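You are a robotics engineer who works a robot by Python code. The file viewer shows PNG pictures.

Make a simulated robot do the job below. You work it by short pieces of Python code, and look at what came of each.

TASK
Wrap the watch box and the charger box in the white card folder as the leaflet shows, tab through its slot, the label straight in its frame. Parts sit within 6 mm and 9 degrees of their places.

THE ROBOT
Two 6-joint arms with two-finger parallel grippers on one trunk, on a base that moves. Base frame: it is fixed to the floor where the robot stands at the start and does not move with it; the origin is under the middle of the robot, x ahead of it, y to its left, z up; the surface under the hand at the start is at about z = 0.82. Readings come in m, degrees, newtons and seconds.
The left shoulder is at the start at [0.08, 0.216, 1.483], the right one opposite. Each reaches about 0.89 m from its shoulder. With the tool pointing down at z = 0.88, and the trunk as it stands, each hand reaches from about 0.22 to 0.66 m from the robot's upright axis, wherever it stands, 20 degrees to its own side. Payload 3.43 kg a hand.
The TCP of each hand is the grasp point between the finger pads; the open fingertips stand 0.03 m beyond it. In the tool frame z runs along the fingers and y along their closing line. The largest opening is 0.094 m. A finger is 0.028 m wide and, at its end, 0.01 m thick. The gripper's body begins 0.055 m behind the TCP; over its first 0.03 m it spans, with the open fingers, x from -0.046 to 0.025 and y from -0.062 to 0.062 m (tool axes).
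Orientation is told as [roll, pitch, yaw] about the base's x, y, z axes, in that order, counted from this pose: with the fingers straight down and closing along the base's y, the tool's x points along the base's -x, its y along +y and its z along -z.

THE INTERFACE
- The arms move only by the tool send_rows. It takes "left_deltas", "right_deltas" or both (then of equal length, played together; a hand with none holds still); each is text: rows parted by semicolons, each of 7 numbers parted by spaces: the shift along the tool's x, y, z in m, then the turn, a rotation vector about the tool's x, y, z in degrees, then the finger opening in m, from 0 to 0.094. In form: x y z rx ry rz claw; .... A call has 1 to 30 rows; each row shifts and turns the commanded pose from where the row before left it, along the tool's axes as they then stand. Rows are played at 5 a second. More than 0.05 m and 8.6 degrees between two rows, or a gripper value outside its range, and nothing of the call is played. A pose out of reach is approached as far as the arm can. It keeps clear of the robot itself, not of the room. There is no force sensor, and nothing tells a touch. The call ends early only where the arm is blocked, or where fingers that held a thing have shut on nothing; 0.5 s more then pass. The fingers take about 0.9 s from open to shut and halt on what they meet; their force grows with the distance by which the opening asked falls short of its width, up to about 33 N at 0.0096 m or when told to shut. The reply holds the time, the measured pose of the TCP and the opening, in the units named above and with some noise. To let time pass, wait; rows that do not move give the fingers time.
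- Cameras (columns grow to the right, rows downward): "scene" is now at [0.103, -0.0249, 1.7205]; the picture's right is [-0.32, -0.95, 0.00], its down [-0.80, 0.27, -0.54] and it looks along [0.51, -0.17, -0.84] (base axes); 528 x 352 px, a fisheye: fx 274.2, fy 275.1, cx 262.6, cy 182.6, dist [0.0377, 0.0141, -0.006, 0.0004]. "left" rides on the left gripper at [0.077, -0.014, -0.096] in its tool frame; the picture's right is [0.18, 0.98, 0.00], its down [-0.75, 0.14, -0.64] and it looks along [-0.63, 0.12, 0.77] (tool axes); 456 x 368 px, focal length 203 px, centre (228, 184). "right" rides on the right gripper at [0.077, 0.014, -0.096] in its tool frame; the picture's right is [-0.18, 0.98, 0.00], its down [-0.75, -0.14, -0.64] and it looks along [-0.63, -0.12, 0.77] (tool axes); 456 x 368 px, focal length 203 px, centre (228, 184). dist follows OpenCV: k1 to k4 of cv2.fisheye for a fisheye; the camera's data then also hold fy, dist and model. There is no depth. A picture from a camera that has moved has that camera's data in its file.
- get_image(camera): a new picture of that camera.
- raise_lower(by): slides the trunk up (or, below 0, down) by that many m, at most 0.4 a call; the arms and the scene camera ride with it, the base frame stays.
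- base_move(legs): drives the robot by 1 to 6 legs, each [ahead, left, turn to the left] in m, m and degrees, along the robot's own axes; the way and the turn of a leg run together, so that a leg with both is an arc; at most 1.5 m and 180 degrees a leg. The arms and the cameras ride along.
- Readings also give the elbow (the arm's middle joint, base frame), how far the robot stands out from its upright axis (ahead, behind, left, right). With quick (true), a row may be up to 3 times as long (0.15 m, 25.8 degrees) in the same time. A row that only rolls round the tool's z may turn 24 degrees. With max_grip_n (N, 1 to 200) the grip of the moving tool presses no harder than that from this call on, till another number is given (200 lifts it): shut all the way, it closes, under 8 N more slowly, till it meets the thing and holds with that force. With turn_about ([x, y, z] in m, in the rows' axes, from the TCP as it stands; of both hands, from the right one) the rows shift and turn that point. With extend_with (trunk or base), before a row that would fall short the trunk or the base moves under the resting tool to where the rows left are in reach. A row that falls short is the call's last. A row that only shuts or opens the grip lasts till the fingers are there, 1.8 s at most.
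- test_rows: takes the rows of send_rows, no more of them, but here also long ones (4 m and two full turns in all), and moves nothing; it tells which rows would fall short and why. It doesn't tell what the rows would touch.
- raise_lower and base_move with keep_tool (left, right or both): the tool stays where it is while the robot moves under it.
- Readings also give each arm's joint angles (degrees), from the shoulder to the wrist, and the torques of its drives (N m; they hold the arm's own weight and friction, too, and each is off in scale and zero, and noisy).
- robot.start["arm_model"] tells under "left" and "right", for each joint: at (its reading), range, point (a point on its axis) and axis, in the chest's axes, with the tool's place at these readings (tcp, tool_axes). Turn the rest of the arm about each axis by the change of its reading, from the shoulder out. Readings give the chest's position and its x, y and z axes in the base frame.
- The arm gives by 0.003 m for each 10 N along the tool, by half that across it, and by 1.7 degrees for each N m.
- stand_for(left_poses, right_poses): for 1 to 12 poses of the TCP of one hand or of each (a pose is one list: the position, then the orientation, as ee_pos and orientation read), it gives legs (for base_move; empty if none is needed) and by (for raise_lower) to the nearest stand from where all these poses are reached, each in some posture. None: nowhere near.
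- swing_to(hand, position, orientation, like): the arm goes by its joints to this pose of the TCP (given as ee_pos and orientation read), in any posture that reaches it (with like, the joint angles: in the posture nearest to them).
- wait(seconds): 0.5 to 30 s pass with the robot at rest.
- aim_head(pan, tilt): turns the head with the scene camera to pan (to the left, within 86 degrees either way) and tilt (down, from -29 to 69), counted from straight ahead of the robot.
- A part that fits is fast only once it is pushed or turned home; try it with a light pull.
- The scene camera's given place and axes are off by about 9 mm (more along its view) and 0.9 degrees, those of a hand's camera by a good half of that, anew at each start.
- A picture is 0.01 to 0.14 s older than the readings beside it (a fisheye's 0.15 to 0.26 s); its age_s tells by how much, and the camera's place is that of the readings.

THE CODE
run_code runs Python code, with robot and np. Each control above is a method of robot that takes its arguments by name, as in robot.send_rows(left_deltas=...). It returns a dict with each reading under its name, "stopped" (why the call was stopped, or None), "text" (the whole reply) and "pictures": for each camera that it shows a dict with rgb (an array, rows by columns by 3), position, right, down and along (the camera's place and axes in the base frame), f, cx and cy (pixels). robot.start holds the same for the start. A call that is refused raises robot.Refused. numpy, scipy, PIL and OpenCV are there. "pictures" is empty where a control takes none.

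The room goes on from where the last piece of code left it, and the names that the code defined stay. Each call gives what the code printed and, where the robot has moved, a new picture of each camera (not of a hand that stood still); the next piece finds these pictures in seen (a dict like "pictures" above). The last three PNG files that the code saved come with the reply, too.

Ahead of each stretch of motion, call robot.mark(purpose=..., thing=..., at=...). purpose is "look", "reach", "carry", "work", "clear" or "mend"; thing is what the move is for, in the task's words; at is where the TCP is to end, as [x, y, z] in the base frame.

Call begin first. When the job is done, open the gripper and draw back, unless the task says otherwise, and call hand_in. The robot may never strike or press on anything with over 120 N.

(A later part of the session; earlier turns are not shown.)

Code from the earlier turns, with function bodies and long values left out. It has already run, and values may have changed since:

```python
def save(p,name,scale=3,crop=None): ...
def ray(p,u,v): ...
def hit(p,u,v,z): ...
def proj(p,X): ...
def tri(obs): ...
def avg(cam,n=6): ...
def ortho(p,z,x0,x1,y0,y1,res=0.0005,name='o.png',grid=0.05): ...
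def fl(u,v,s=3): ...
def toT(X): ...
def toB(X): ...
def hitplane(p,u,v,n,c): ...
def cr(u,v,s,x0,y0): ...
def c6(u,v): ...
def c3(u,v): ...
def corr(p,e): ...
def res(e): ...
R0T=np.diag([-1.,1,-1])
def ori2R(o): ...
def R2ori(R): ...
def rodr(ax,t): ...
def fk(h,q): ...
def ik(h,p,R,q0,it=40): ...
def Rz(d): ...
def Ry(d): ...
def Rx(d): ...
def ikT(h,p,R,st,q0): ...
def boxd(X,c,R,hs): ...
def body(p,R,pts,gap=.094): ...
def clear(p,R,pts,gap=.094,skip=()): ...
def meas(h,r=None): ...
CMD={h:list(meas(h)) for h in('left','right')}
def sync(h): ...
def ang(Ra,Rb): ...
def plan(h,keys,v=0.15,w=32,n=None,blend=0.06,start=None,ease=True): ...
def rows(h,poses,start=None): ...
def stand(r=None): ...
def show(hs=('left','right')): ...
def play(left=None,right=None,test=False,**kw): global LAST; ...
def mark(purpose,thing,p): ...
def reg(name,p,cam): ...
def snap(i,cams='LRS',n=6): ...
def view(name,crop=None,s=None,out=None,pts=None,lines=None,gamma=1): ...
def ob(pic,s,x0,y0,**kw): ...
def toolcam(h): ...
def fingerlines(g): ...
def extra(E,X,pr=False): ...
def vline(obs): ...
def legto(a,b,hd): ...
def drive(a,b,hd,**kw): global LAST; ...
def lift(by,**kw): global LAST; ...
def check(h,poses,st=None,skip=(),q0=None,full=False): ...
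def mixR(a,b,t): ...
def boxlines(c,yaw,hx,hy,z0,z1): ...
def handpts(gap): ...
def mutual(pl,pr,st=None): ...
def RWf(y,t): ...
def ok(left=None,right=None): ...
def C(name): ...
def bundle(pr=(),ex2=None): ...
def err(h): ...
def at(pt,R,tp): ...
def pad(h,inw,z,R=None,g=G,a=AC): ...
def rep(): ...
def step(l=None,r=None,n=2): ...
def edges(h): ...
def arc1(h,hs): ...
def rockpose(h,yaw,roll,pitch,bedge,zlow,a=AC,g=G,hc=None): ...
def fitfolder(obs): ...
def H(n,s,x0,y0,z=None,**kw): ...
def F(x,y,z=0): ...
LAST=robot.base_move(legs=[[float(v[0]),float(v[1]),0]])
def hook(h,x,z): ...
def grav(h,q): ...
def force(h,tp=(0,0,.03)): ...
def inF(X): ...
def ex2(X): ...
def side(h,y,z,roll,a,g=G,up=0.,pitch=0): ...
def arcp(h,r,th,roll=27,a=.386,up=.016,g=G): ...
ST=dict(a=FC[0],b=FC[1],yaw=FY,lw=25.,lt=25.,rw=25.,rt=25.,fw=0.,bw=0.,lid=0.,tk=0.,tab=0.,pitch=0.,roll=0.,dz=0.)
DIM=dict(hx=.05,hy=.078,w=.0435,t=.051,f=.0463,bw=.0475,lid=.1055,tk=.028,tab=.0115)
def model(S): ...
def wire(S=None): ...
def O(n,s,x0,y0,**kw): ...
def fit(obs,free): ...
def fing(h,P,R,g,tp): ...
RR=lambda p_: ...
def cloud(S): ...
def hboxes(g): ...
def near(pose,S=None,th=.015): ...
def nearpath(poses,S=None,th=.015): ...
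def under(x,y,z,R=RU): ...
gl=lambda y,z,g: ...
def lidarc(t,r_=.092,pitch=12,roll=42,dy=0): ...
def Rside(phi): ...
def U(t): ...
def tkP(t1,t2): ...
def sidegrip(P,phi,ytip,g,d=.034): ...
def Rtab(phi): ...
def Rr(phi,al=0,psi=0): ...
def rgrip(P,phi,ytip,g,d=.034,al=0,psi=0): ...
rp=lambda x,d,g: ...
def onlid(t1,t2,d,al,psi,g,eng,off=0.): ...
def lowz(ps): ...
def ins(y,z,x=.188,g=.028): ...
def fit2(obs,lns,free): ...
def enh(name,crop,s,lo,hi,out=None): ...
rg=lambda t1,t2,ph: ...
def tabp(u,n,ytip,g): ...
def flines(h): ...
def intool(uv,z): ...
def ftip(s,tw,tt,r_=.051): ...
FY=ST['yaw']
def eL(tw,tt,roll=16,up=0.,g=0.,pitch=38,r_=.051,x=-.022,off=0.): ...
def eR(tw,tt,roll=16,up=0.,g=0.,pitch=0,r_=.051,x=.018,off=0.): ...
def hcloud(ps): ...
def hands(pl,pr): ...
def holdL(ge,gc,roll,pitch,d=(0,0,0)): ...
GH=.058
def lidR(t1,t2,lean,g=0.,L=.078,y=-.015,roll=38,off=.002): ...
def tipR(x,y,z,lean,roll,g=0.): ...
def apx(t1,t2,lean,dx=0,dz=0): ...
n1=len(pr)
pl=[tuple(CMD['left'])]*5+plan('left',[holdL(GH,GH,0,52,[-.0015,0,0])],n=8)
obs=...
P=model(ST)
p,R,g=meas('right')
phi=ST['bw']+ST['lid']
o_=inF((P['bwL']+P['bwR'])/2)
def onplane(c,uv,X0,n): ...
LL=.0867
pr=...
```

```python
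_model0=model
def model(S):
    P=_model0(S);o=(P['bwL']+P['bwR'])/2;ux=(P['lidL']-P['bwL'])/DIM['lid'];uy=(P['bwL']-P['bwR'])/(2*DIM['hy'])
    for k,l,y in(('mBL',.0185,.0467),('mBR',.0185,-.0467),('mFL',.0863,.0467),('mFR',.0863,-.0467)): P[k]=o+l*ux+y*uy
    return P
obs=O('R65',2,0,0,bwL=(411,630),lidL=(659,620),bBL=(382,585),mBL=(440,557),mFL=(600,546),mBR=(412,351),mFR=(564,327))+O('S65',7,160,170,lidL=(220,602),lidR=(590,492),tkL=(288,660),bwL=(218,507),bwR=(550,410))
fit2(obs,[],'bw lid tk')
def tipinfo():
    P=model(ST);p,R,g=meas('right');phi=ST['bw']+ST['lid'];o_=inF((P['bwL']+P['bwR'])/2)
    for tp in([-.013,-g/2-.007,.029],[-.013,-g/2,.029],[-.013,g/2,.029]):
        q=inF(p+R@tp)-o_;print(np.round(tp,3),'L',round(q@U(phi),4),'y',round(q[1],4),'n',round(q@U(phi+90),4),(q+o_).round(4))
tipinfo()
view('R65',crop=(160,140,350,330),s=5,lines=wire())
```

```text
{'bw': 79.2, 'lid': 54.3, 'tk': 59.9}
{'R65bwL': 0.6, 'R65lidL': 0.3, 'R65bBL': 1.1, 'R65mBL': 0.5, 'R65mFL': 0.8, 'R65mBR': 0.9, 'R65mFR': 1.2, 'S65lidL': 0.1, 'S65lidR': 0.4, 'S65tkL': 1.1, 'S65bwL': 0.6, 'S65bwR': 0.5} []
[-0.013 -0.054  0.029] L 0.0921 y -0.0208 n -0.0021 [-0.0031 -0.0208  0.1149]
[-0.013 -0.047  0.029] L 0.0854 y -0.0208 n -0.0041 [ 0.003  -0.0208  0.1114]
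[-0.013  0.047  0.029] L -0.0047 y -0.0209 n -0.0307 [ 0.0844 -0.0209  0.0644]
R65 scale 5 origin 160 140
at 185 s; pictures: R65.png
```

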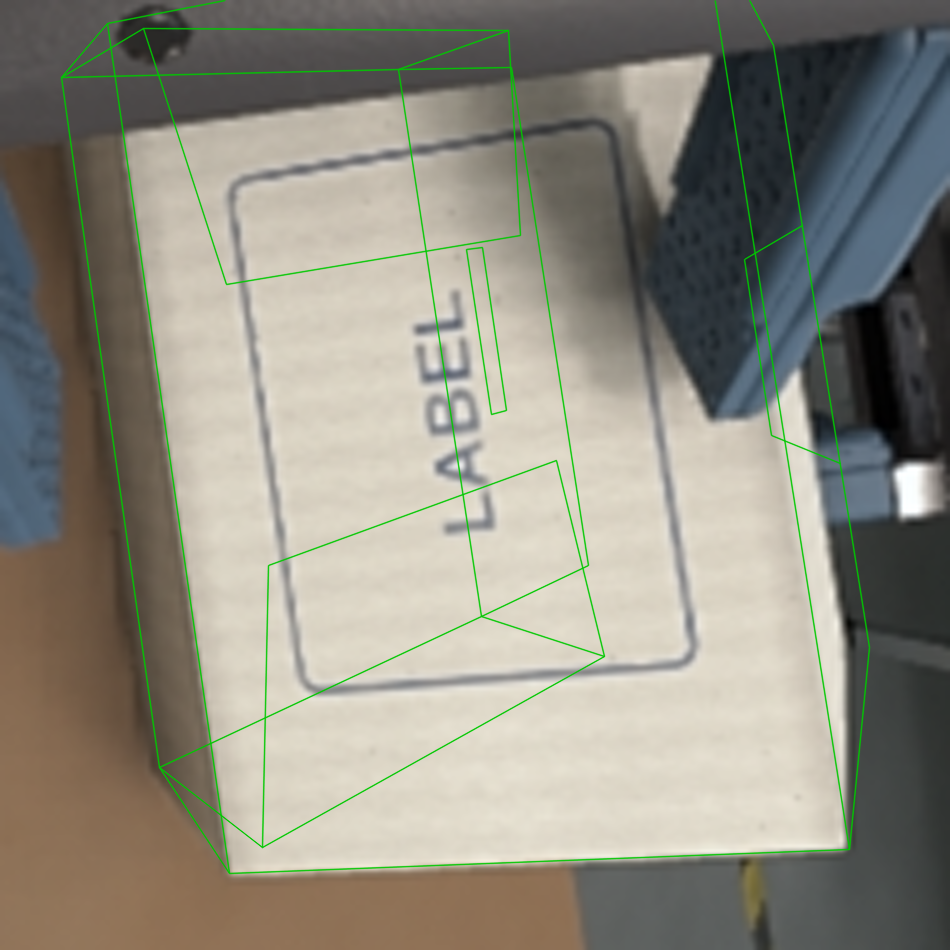

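```python
def strad(t1,t2,g,roll=45,h=.036,y=-.02,gapb=.0015,press=0.):
    B=np.array([.05,y,0])+h*U(t1)-gapb*U(t1+90);Q=np.array([.05,y,0])+DIM['bw']*U(t1);nn=U(t1+t2+90)
    d=(B-Q)@nn+.002-press;lean=180-t1-t2+np.degrees(np.arcsin(d/(g+.003)))
    R=Rz(FY)@Ry(lean)@Rx(roll)@Rz(-90)@R0T;return (at(F(*B),R,[-.013,g/2,.029]),R,g)
for roll in(40,46,52,58):
    print(roll)
    for t2,g in((47,.094),(64,.091),(90,.088)):
        ps=strad(89,t2,g,roll);check('right',plan('right',[ps])[-3:])
print(near(CMD['left'],{**ST,'bw':89,'lid':47,'tk':66},.02))
def tipL(x,z,pitch,g=GH,y=-.008,tp=(-.013,0,.029)):
    R=Rz(FY)@Ry(-pitch)@R0T;return (at(F(x,y,z),R,tp),R,g)
p,R,g=CMD['left'];print(inF(p+R@[-.013,0,.029]))
def wall(al,r_,pitch=55,g=.066): return tipL(-.05-r_*np.cos(np.radians(al))-.002*np.sin(np.radians(al)),r_*np.sin(np.radians(al))-.002*np.cos(np.radians(al)),pitch,g)
pl=plan('left',[(p+[-.004,0,.007],R,g),(p+[-.035,0,.016],R,g),tipL(-.100,.05,54,.066),tipL(-.108,.0,55,.066),tipL(-.100,-.020,55,.066),tipL(-.081,-.020,55,.066)],v=.1,blend=.04)
check('left',pl);ok(pl);nearpath(pl,{**ST,'bw':89,'lid':47,'tk':66},.02)
p2=plan('left',[wall(a_,r_) for a_,r_ in((0,.031),(25,.030),(50,.029),(70,.027),(90,.026))],start=pl[-1],v=.04);check('left',p2);ok(pl+p2)
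```

```text
40
right end q [  -7.   29.    0.   44.   49. -110.  117.] margin 5.4 ikerr 0.0 dq 15 {'table': 0.03}
right end q [  -7.   17.    0.   67.   46. -106.  115.] margin 8.2 ikerr 0.0 dq 1 {'table': 0.031}
right end q [ -9.   3.   0.  87.  41. -92. 103.] margin 16.9 ikerr 0.0 dq 12 {'table': 0.034}
46
right end q [  -5.   26.    0.   47.   53. -108.  117.] margin 6.8 ikerr 0.0001 dq 14 {'table': 0.03}
right end q [  -5.   16.    0.   66.   51. -104.  113.] margin 8.9 ikerr 0.0 dq 2 {'table': 0.031}
right end q [ -6.   3.   0.  85.  47. -90. 100.] margin 17.8 ikerr 0.0 dq 11 {'table': 0.034}
52
right end q [  -3.   24.    0.   48.   58. -106.  117.] margin 8.2 ikerr 0.0 dq 15 {'table': 0.03}
right end q [  -3.   14.    0.   66.   56. -102.  111.] margin 10.5 ikerr 0.0 dq 6 {'table': 0.031}
right end q [ -4.   3.   0.  82.  52. -90.  96.] margin 20.2 ikerr 0.0 dq 14 {'table': 0.034}
58
right end q [  -1.   22.    0.   49.   62. -105.  117.] margin 9.7 ikerr 0.0 dq 14 {'table': 0.03}
right end q [  -1.   13.    0.   64.   60. -100.  109.] margin 12.5 ikerr 0.0 dq 10 {'table': 0.031}
right end q [ -1.   3.   0.  78.  58. -89.  91.] margin 21.0 ikerr 0.0 dq 16 {'table': 0.034}
{'tip+/lt': -1, 'fin+/lt': 10, 'tip-/rt': 0, 'fin-/rt': 11, 'fin+/tk': 6, 'car+/tk': 17, 'fin-/tk': 6, 'car-/tk': 17, 'fin+/tab': 5, 'car+/tab': 17, 'fin-/tab': 13, 'car-/tab': 18, 'tip+/boxes': 7, 'fin+/boxes': 18, 'tip-/boxes': 7, 'fin-/boxes': 18}
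[-0.0075 -0.0052  0.0662]
left end q [-77. -14.   0.  81. -60. -67. 103.] margin 23.5 ikerr 0.0 dq 5 {'table': 0.009}
left hand would fall short: row 3, 4, 5, 6, 7, 8, 9 (row 3: the arm would meet the robot's body; short by 0.019 m and 0.0 degrees; no clear posture reaches the last pose from here; it does with the base -0.1 m ahead and 0.0 to the left; it does with the tool turned by [-16.0, -5.0, -25.0] degrees about the base axes; with extend_with the robot looks for a place from which the rows are in reach)
near 12 {'tip+/lt': (4, 0), 'fin+/lt': (16, 0), 'tip-/rt': (5, 0), 'fin-/rt': (16, 0), 'fin+/tk': (4, 0), 'fin-/tk': (4, 0), 'fin+/tab': (5, 0), 'fin-/tab': (13, 0), 'tip+/boxes': (12, 0), 'tip-/boxes': (12, 0), 'tip+/tab': (13, 1), 'tip+/tk': (19, 2), 'tip-/tk': (19, 2), 'tip+/fw': (8, 11), 'tip-/fw': (8, 11), 'fin+/fw': (5, 11), 'fin-/fw': (5, 11)}
left end q [-70. -16.   0.  92. -58. -65.  91.] margin 30.1 ikerr 0.0001 dq 29 {'table': 0.004}
left hand would fall short: row 3, 4, 5, 6, 7, 8, 9 (row 3: the arm would meet the robot's body; short by 0.019 m and 0.0 degrees; no clear posture reaches the last pose from here; it does with the base -0.1 m ahead and 0.0 to the left; it does with the tool turned by [-9.0, 8.0, -9.0] degrees about the base axes; with extend_with the robot looks for a place from which the rows are in reach)
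at 185 s; pictures: scene
```

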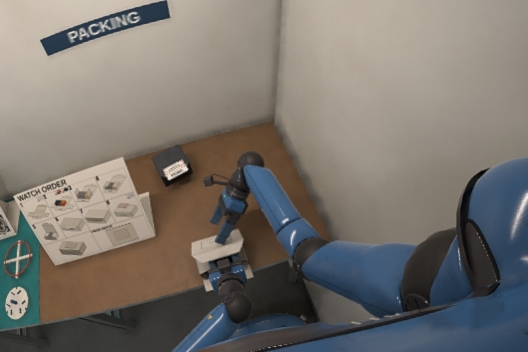

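```python
def tipL(x,y,z,pitch=60,yaw=-38,g=GH):
    R=Rz(FY+yaw)@Ry(-pitch)@R0T;return (at(F(x,y,z),R,(-.013,g/2+.006,.029)),R,g)
def wall(al,r_,y=.066,**kw): return tipL(-.05-r_*np.cos(np.radians(al))-.002*np.sin(np.radians(al)),y,r_*np.sin(np.radians(al))-.002*np.cos(np.radians(al)),**kw)
S2={**ST,'bw':89,'lid':45,'tk':66}
p,R,g=CMD['left'];print(inF(p+R@[-.013,g/2+.006,.029]))
pl=plan('left',[(p+[-.005,0,.006],R,g),tipL(-.030,.031,.082,50,-8),tipL(-.070,.045,.078,52,-25),tipL(-.106,.062,.045,57,-36),tipL(-.108,.066,.0),tipL(-.102,.066,-.016),tipL(-.084,.066,-.016)],v=.1,blend=.04)
check('left',pl);ok(pl);nearpath(pl,S2,.02)
p2=plan('left',[wall(a_,r_) for a_,r_ in((0,.034),(25,.034),(50,.033),(70,.032),(90,.031))],start=pl[-1],v=.04);check('left',p2);ok(pl+p2)
print(near(p2[-1],{**ST,'bw':90,'lid':88,'tk':66,'fw':90},.02))
p3=plan('left',[tipL(-.085,.06,.031,60,-42,.04),tipL(-.085,.005,.029,60,-45,0.),tipL(-.055,.005,.029,60,-45,0.)],start=p2[-1]);check('left',p3);ok(pl+p2+p3)
```

```text
[-0.0075  0.0298  0.0662]
left end q [ -36.  -33.    0.   89. -206.   -5.  205.] margin -42.4 ikerr 0.0001 dq 47 {'table': 0.011}
left hand would fall short: row 13 (row 13: joint 4 at its end (1 is at the shoulder); short by 0.006 m and 0.0 degrees; another posture of the arm reaches the last pose; with extend_with the robot looks for a place from which the rows are in reach)
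near 13 {'tip+/lt': (4, 0), 'fin+/lt': (16, 0), 'tip-/rt': (5, 0), 'fin-/rt': (16, 0), 'fin+/tk': (9, 0), 'fin-/tk': (9, 0), 'fin+/tab': (8, 0), 'fin-/tab': (15, 0), 'tip+/boxes': (12, 0), 'tip-/boxes': (12, 0), 'tip+/tab': (16, 1), 'tip-/tab': (19, 1), 'tip+/tk': (20, 2), 'tip+/fw': (6, 12), 'fin+/fw': (3, 12)}
left end q [ -25.  -34.    0.  100. -120.   13.  114.] margin 30.3 ikerr 0.0001 dq 67 {'table': 0.007}
left hand would fall short: row 13 (row 13: joint 4 at its end (1 is at the shoulder); short by 0.006 m and 0.0 degrees; another posture of the arm reaches the last pose; with extend_with the robot looks for a place from which the rows are in reach)
{'tip+/lw': 7, 'fin+/lw': 9, 'tip+/lt': 10, 'fin+/lt': 9, 'tip+/fw': 1, 'fin+/fw': 10, 'tip+/lid': 12, 'fin+/lid': 10, 'tip+/tk': 1, 'fin+/tk': 7, 'tip+/boxes': 11}
left end q [-27. -29.   0.  97.  60. -18. -68.] margin 29.4 ikerr 0.0001 dq 146 {'table': 0.006}
left hand would fall short: row 13 (row 13: joint 4 at its end (1 is at the shoulder); short by 0.006 m and 0.0 degrees; another posture of the arm reaches the last pose; with extend_with the robot looks for a place from which the rows are in reach)
at 185 s; pictures: scene
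```

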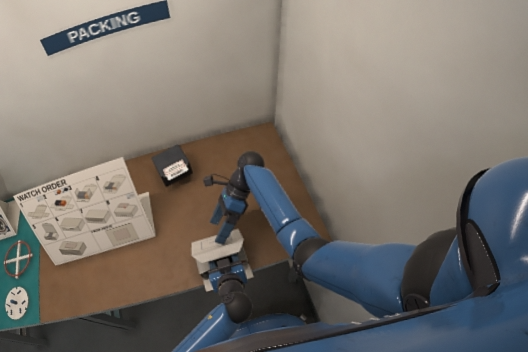

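```python
def mkL(pt,yw):
    k=dict(pitch=pt,yaw=yw)
    pl=plan('left',[(p+[-.005,0,.006],R,g),tipL(-.030,.031,.082,50,yw*.2),tipL(-.070,.045,.078,(50+pt)/2,yw*.65),tipL(-.106,.062,.045,pt,yw*.95),tipL(-.108,.066,.0,**k),tipL(-.103,.066,-.018,**k),tipL(-.086,.066,-.018,**k)],v=.1,blend=.04)
    p2=plan('left',[wall(a_,r_,**k) for a_,r_ in((0,.035),(25,.034),(50,.033),(70,.032),(90,.031))],start=pl[-1],v=.04);return pl,p2
def qs(h,poses):
    q=LAST[h+'_joint angles'];o=[]
    for ps in poses: q=ikT(h,ps[0],ps[1],stand(),q)[0];o.append(q)
    return np.array(o)
for pt,yw in((45,-30),(45,-40),(50,-22),(55,-18),(60,-20),(50,-55),(58,-60)):
    pl,p2=mkL(pt,yw);Q=qs('left',pl+p2);print(pt,yw,'min|j6|',np.abs(Q[:,5]).min().round(),'dq',np.abs(np.diff(Q,axis=0)).max().round(),Q[len(pl)-1].round(),Q[-1].round())
    print('   ',robot.test_rows(left_deltas=rows('left',(pl+p2)[:30]))['text'][:110])
```

```text
45 -30 min|j6| 27.0 dq 6.0 [-49. -32.   0.  99. -30. -27.  41.] [-39. -32.   0. 109. -11. -33.  15.]
    every row is in reach
45 -40 min|j6| 21.0 dq 12.0 [-34. -33.   0. 100.  12. -22. -16.] [-26. -32.   0. 109.  18. -34. -25.]
    every row is in reach
50 -22 min|j6| 34.0 dq 5.0 [-62. -30.   0.  95. -56. -36.  78.] [-49. -31.   0. 105. -39. -34.  52.]
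    left hand would fall short: row 4, 5, 6, 7, 8, 9 (row 4: the arm would meet the robot's body; short by 0.013 m
55 -18 min|j6| 37.0 dq 5.0 [-69. -28.   0.  91. -67. -44.  95.] [-56. -30.   0. 102. -56. -37.  74.]
    left hand would fall short: row 3, 4, 5, 6, 7, 8, 9, 10 (row 3: the arm would meet the robot's body; short by 
60 -20 min|j6| 33.0 dq 7.0 [-71. -28.   0.  87. -78. -43. 106.] [-56. -30.   0.  98. -69. -33.  85.]
    left hand would fall short: row 3, 4, 5, 6, 7, 8, 9, 10 (row 3: the arm would meet the robot's body; short by 
50 -55 min|j6| 27.0 dq 31.0 [ -6. -32.   0.  96.  58. -43. -86.] [ -5. -31.   0. 105.  50. -50. -76.]
    every row is in reach
58 -60 min|j6| 22.0 dq 42.0 [   8.  -29.    0.   89.   69.  -57. -108.] [  6. -28.   0.  99.  64. -60. -95.]
    every row is in reach
at 185 s; pictures: scene
```

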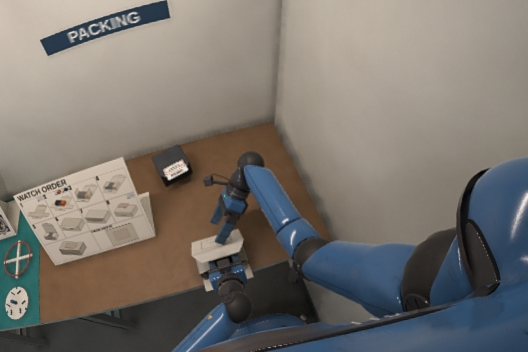

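```python
pr=plan('right',[strad(80,54,.094,41,h=.037,gapb=.007),strad(89,45.5,.094,42,h=.035)],v=.03,w=20,blend=.05)
for ps in pr: print(inF(ps[0]+ps[1]@[-.013,-.054,.029]).round(4),inF(ps[0]+ps[1]@[-.013,.047,.029]).round(4))
check('right',pr);hands([CMD['left']],pr)
if ok(None,pr):
    mark('work','lid of the white card folder',pr[-1][0]);play(None,pr);rep();ST.update(bw=89,lid=45.5,tk=65);snap(66)
    view('R66',s=2,gamma=.8,lines=wire());view('L66',s=2,gamma=.6);view('S66',crop=(160,170,300,300),s=7,gamma=.8,lines=wire())
```

```text
[-0.0038 -0.019   0.1141] [ 0.0824 -0.0191  0.0615]
[-0.004  -0.0191  0.1139] [ 0.0794 -0.0193  0.0569]
[-0.0039 -0.0193  0.1136] [ 0.0758 -0.0195  0.0516]
[-0.0036 -0.0195  0.1133] [ 0.0722 -0.0197  0.0465]
[-0.003  -0.0197  0.1129] [ 0.0685 -0.0198  0.0417]
[-0.0023 -0.0199  0.1125] [ 0.0648 -0.02    0.037 ]
[-0.0049 -0.02    0.1128] [ 0.0597 -0.02    0.0351]
[-0.009  -0.02    0.1135] [ 0.0545 -0.02    0.035 ]
[-0.011  -0.02    0.1138] [ 0.0521 -0.02    0.035 ]
right end q [  -6.   30.    0.   41.   50. -109.  117.] margin 6.1 ikerr 0.0001 dq 7 {'table': 0.029}
hands (34, 'fin-', 'tip-', 8) end (34, 'fin-', 'tip-', 8)
every row is in reach
right T [ 0.5194 -0.509   0.9132] [ -59.2   24.8 -125.1] gap 0.0941 err mm [-0.3  0.3  1.6] deg 0.1 q [-6.1, 29.0, 0.0, 42.7, 50.5, -109.4, 117.6] tau [-0.76, 14.81, -0.3, 4.55, 0.84, -0.85, -0.13]
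stand [ 0.063 -0.485  0.142  1.443] t 187.3 stopped None
left pad [ 0.4563 -0.4549  0.8784] push [ 0.9  0.2 -1.2]
right pad [ 0.4726 -0.4889  0.9359] push [-2.9  0.8 -0.3]
R66 scale 2 origin 0 0
L66 scale 2 origin 0 0
S66 scale 7 origin 160 170
at 187 s; pictures: scene, right, R66.png, L66.png, S66.png
```

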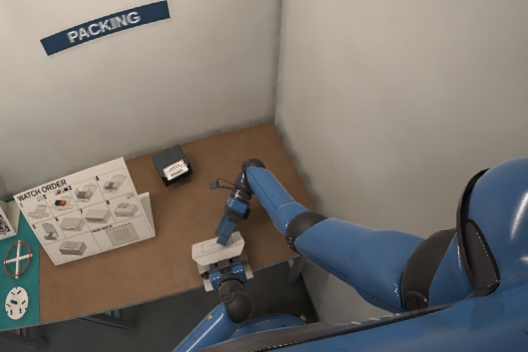

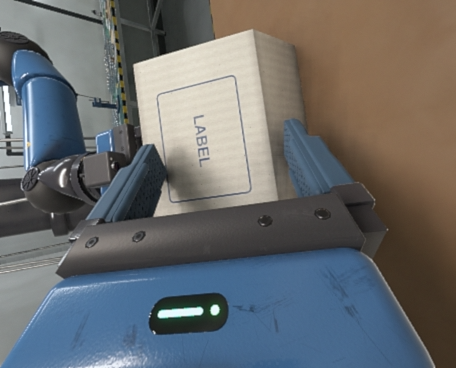

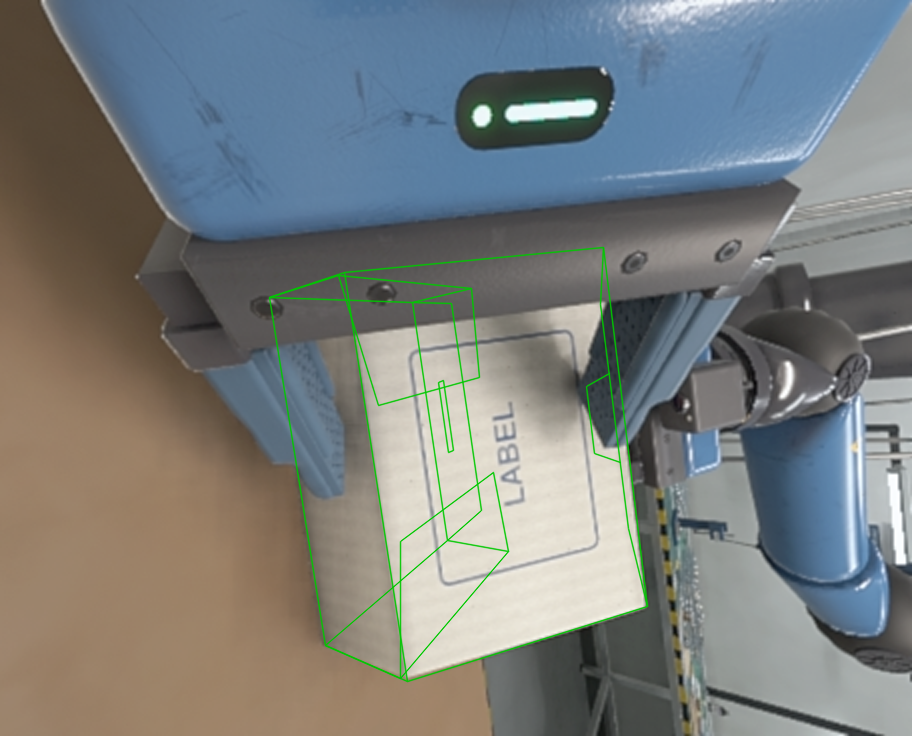

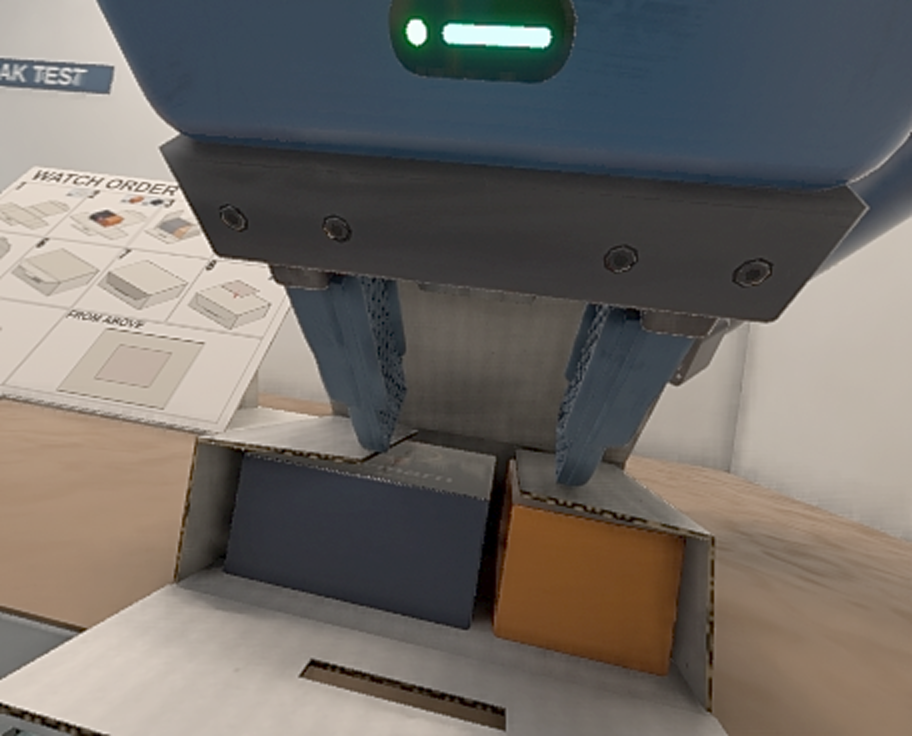

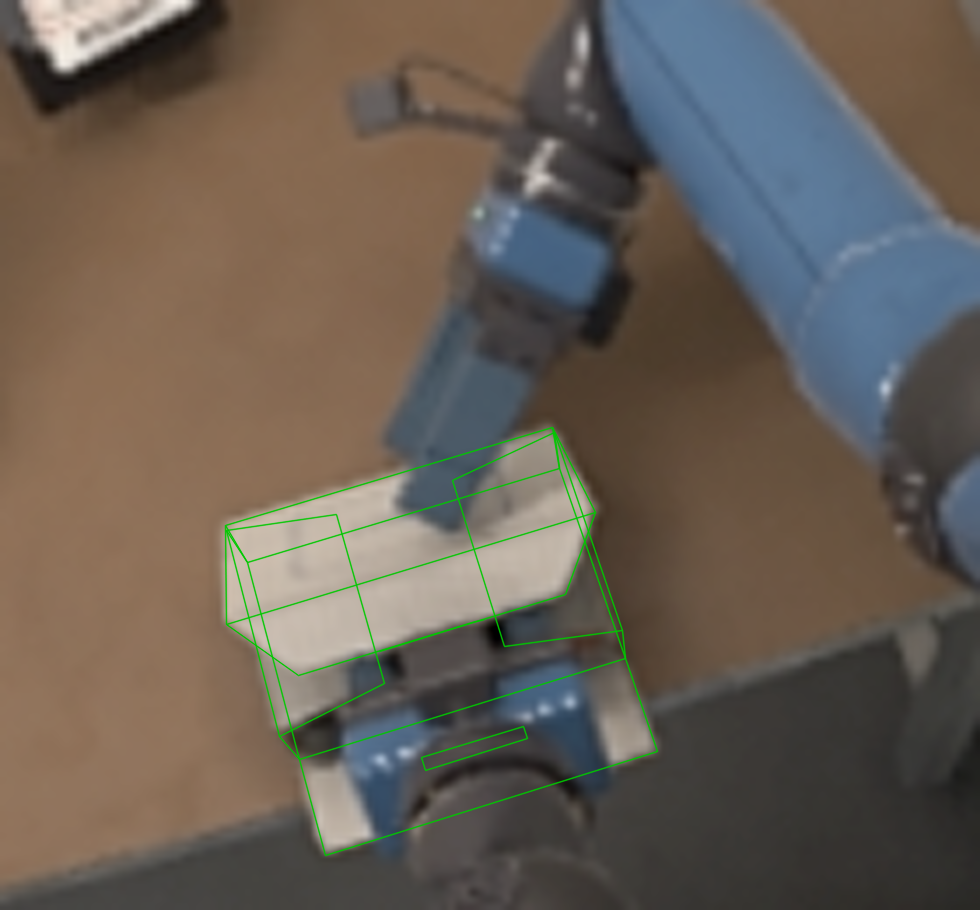

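```python
p,R,g=CMD['left'];KW=dict(pitch=45,yaw=-35)
pl=plan('left',[(p+[-.005,0,.006],R,g),tipL(-.030,.031,.081,51,-4),tipL(-.070,.045,.078,48,-23),tipL(-.107,.062,.045,45,-34),tipL(-.109,.066,.0,**KW),tipL(-.104,.066,-.019,**KW),tipL(-.087,.066,-.019,**KW)],v=.085,blend=.03)
pr=[tuple(CMD['right'])]*6+plan('right',[strad(89,55,.094,42,h=.035),strad(89.5,64,.094,42,h=.035)],n=8)
SS=[{**ST,'lid':np.interp(i,[5,13],[45.5,64])} for i in range(len(pl))]
nearpath(pl,SS,.02);check('left',pl);check('right',pr);hands(pl,pr)
if ok(pl,pr):
    mark('reach','front wall of the white card folder',pl[-1][0]);play(pl,pr);rep();ST.update(bw=89.5,lid=64);snap(67)
    view('R67',s=2,gamma=.8,lines=wire());view('L67',s=2,gamma=.6,lines=wire());view('S67',crop=(160,170,300,300),s=7,gamma=.8,lines=wire())
```

```text
near 15 {'tip+/lt': (3, 0), 'fin+/lt': (15, 0), 'tip-/rt': (4, 0), 'fin-/rt': (16, 0), 'fin+/tk': (8, 0), 'fin-/tk': (9, 0), 'fin+/tab': (7, 0), 'fin-/tab': (15, 0), 'tip+/boxes': (11, 0), 'tip-/boxes': (11, 0), 'tip+/tab': (15, 2), 'tip+/tk': (20, 2), 'tip-/tab': (18, 2), 'tip+/fw': (5, 14), 'fin+/fw': (1, 14)}
left end q [-42. -33.   0.  99. -14. -22.  18.] margin 27.7 ikerr 0.0 dq 10 {'table': 0.014}
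right end q [  -7.   16.    0.   67.   48. -105.  114.] margin 6.0 ikerr 0.0001 dq 5 {'table': 0.029}
hands (33, 'fin-', 'tip-', 0) end (136, 'blk', 'tip-', 14)
every row is in reach
left T [ 0.3422 -0.4261  0.8146] [ -0.  -45.4 -34.9] gap 0.0571 err mm [ 0.3 -0.9  1.3] deg 0.4 q [-42.3, -33.4, 0.0, 100.1, -13.8, -22.2, 18.0] tau [0.73, -2.87, 0.9, 6.6, 0.09, 0.77, -0.12]
right T [ 0.5022 -0.5096  0.9096] [ -42.3   33.6 -116.8] gap 0.094 err mm [-0.9 -0.4  2.3] deg 0.2 q [-6.8, 15.9, 0.0, 68.3, 47.9, -105.6, 114.9] tau [-0.34, 13.51, -0.04, 5.58, 0.72, -0.21, -0.16]
stand [ 0.063 -0.484  0.142  1.443] t 190.8 stopped None
left pad [ 0.3761 -0.4149  0.7935] push [-0.  -0.1 -0.5]
right pad [ 0.4508 -0.4895  0.9175] push [-0.4  0.  -0.8]
R67 scale 2 origin 0 0
L67 scale 2 origin 0 0
S67 scale 7 origin 160 170
at 191 s; pictures: scene, right, left, R67.png, L67.png, S67.png
```

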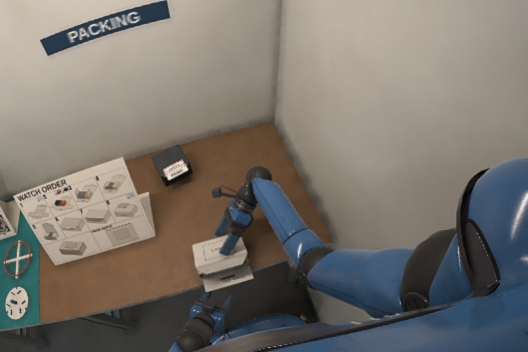

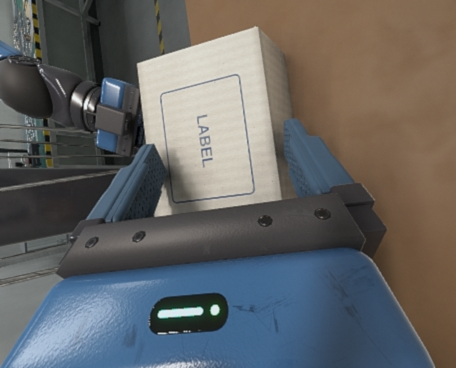

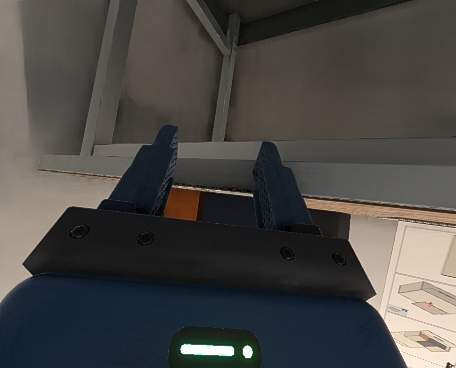

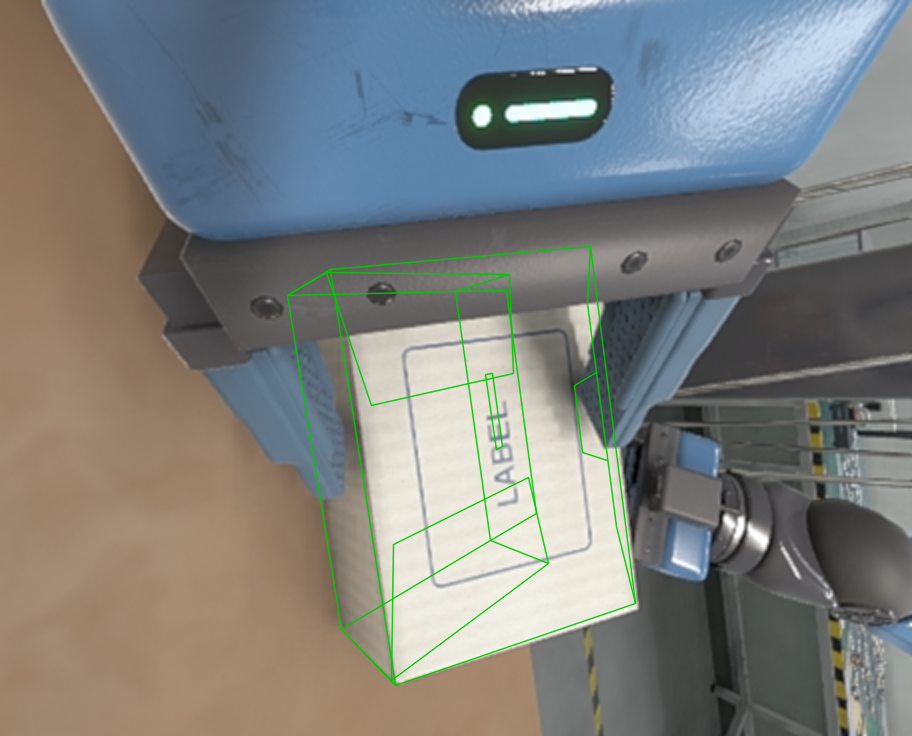

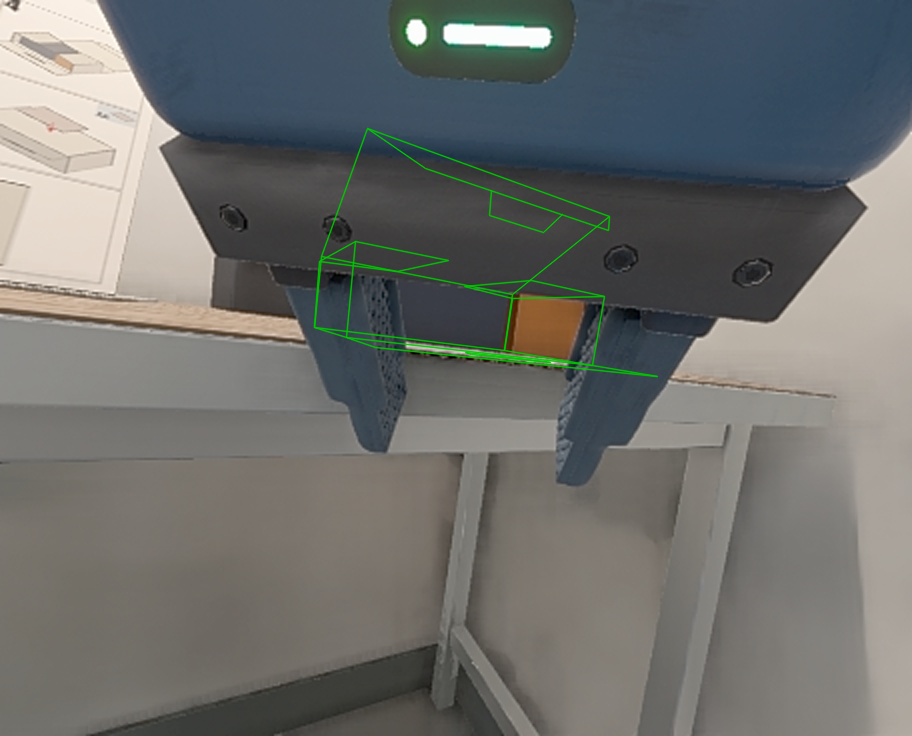

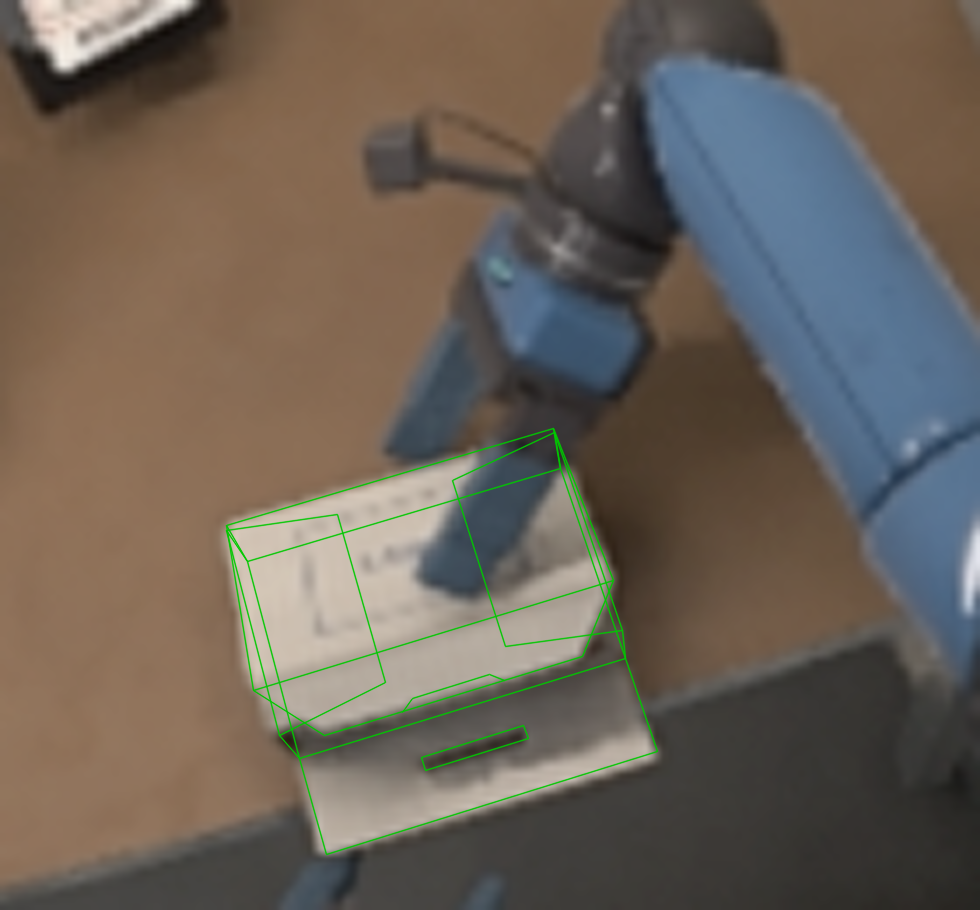

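```python
p2=plan('left',[wall(a_,r_,y,**KW) for a_,r_,y in((0,.036,.066),(25,.034,.066),(50,.032,.066),(70,.030,.0665),(87,.028,.067))],v=.04,blend=.04);check('left',p2);hands(p2,[CMD['right']])
if ok(p2):
    mark('work','front wall of the white card folder',p2[-1][0]);play(p2);rep();ST.update(fw=87);snap(68)
    view('R68',s=2,gamma=.8,lines=wire());view('L68',crop=(110,120,380,300),s=4,gamma=.6,lines=wire());view('S68',crop=(160,170,300,300),s=7,gamma=.8,lines=wire())
```

```text
left end q [-32. -32.   0. 109.   4. -31.  -5.] margin 31.3 ikerr 0.0001 dq 4 {'table': 0.009}
hands (90, 'tip-', 'tip-', 9) end (90, 'tip-', 'tip-', 9)
every row is in reach
left T [ 0.3722 -0.424   0.8599] [ -0.1 -45.1 -34.5] gap 0.0572 err mm [-3.3  0.2 -0.3] deg 0.4 q [-33.4, -33.1, 0.0, 108.9, 2.0, -30.8, -2.6] tau [0.51, 1.46, 1.01, 8.12, 0.16, 1.79, -0.23]
stand [ 0.063 -0.484  0.142  1.443] t 193.2 stopped None
left pad [ 0.4059 -0.4125  0.8387] push [ 6.5 -4.4 -2.5]
right pad [ 0.4519 -0.4905  0.9166] push [-3.7  2.7 -0.5]
R68 scale 2 origin 0 0
L68 scale 4 origin 110 120
S68 scale 7 origin 160 170
at 193 s; pictures: scene, left, R68.png, L68.png, S68.png
```

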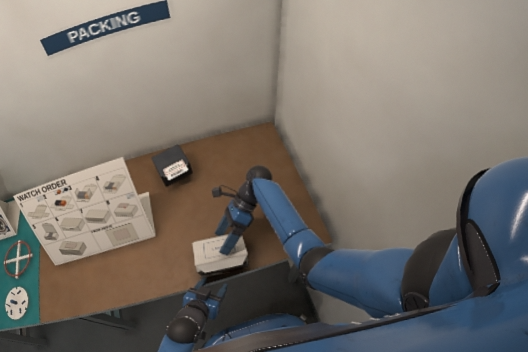

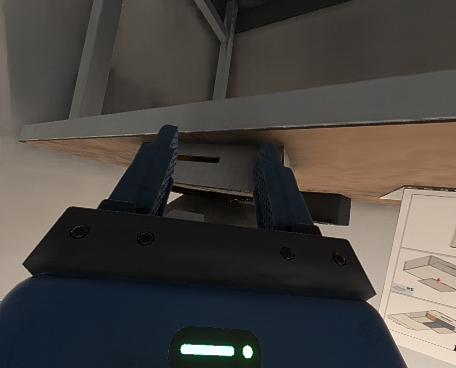

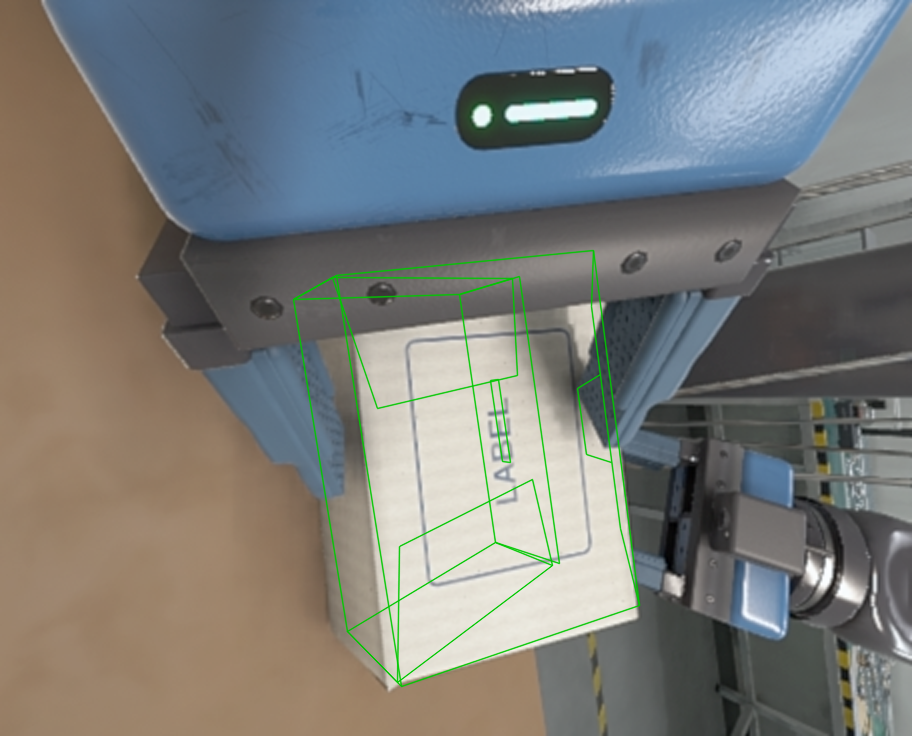

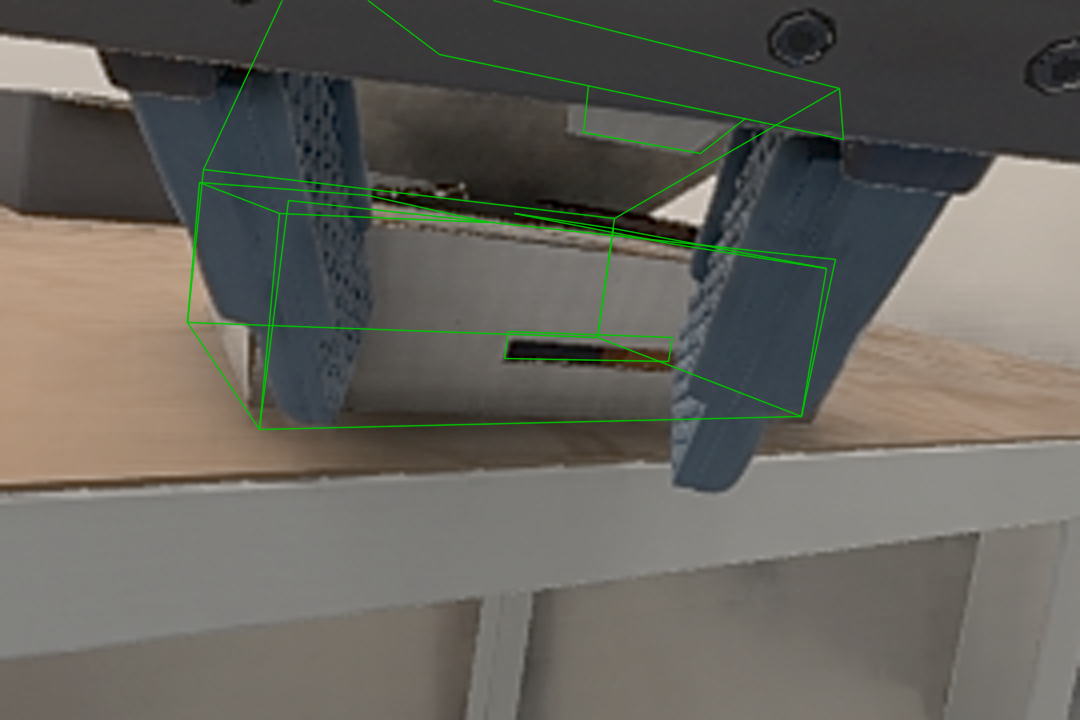

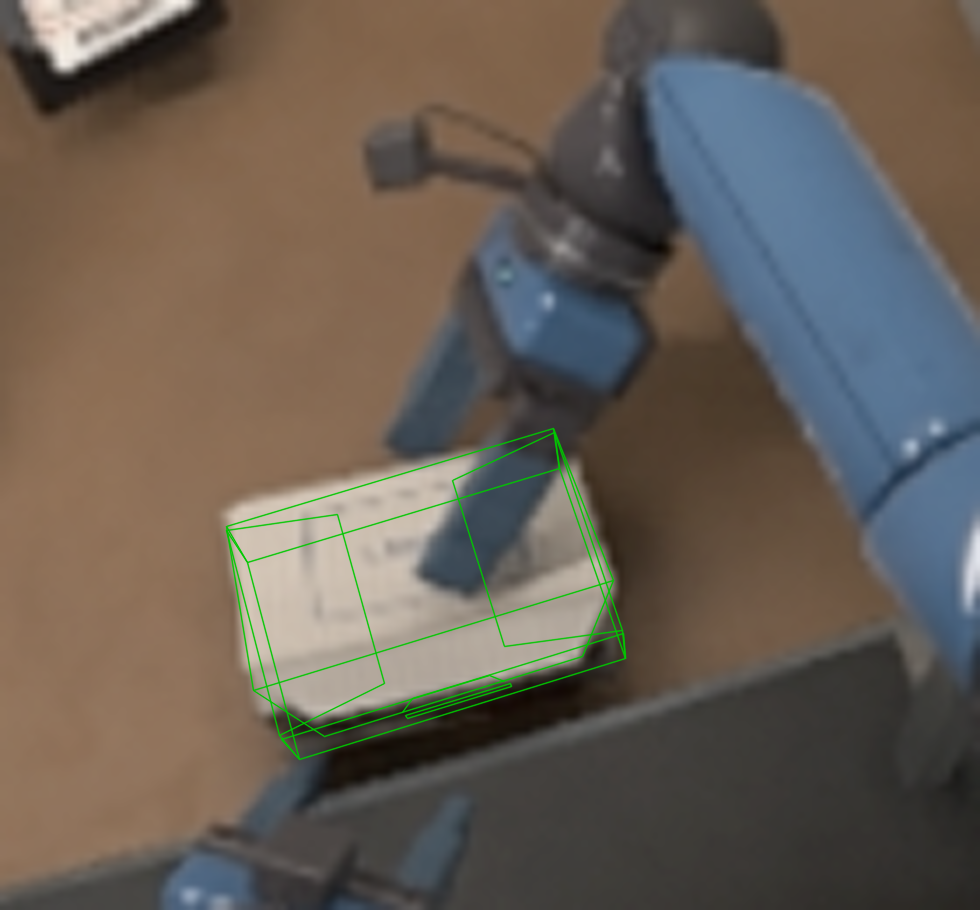

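```python
reg('L68',avg('left',14),'left');view('L68',crop=(150,125,330,245),s=7,gamma=.55);view('R68',crop=(150,140,340,355),s=4);enh('S68',(180,220,265,290),13,20,220)
```

```text
L68 scale 7 origin 150 125
R68 scale 4 origin 150 140
S68 scale 13 origin 180 220
at 193 s; pictures: L68.png, R68.png, S68e.png
```

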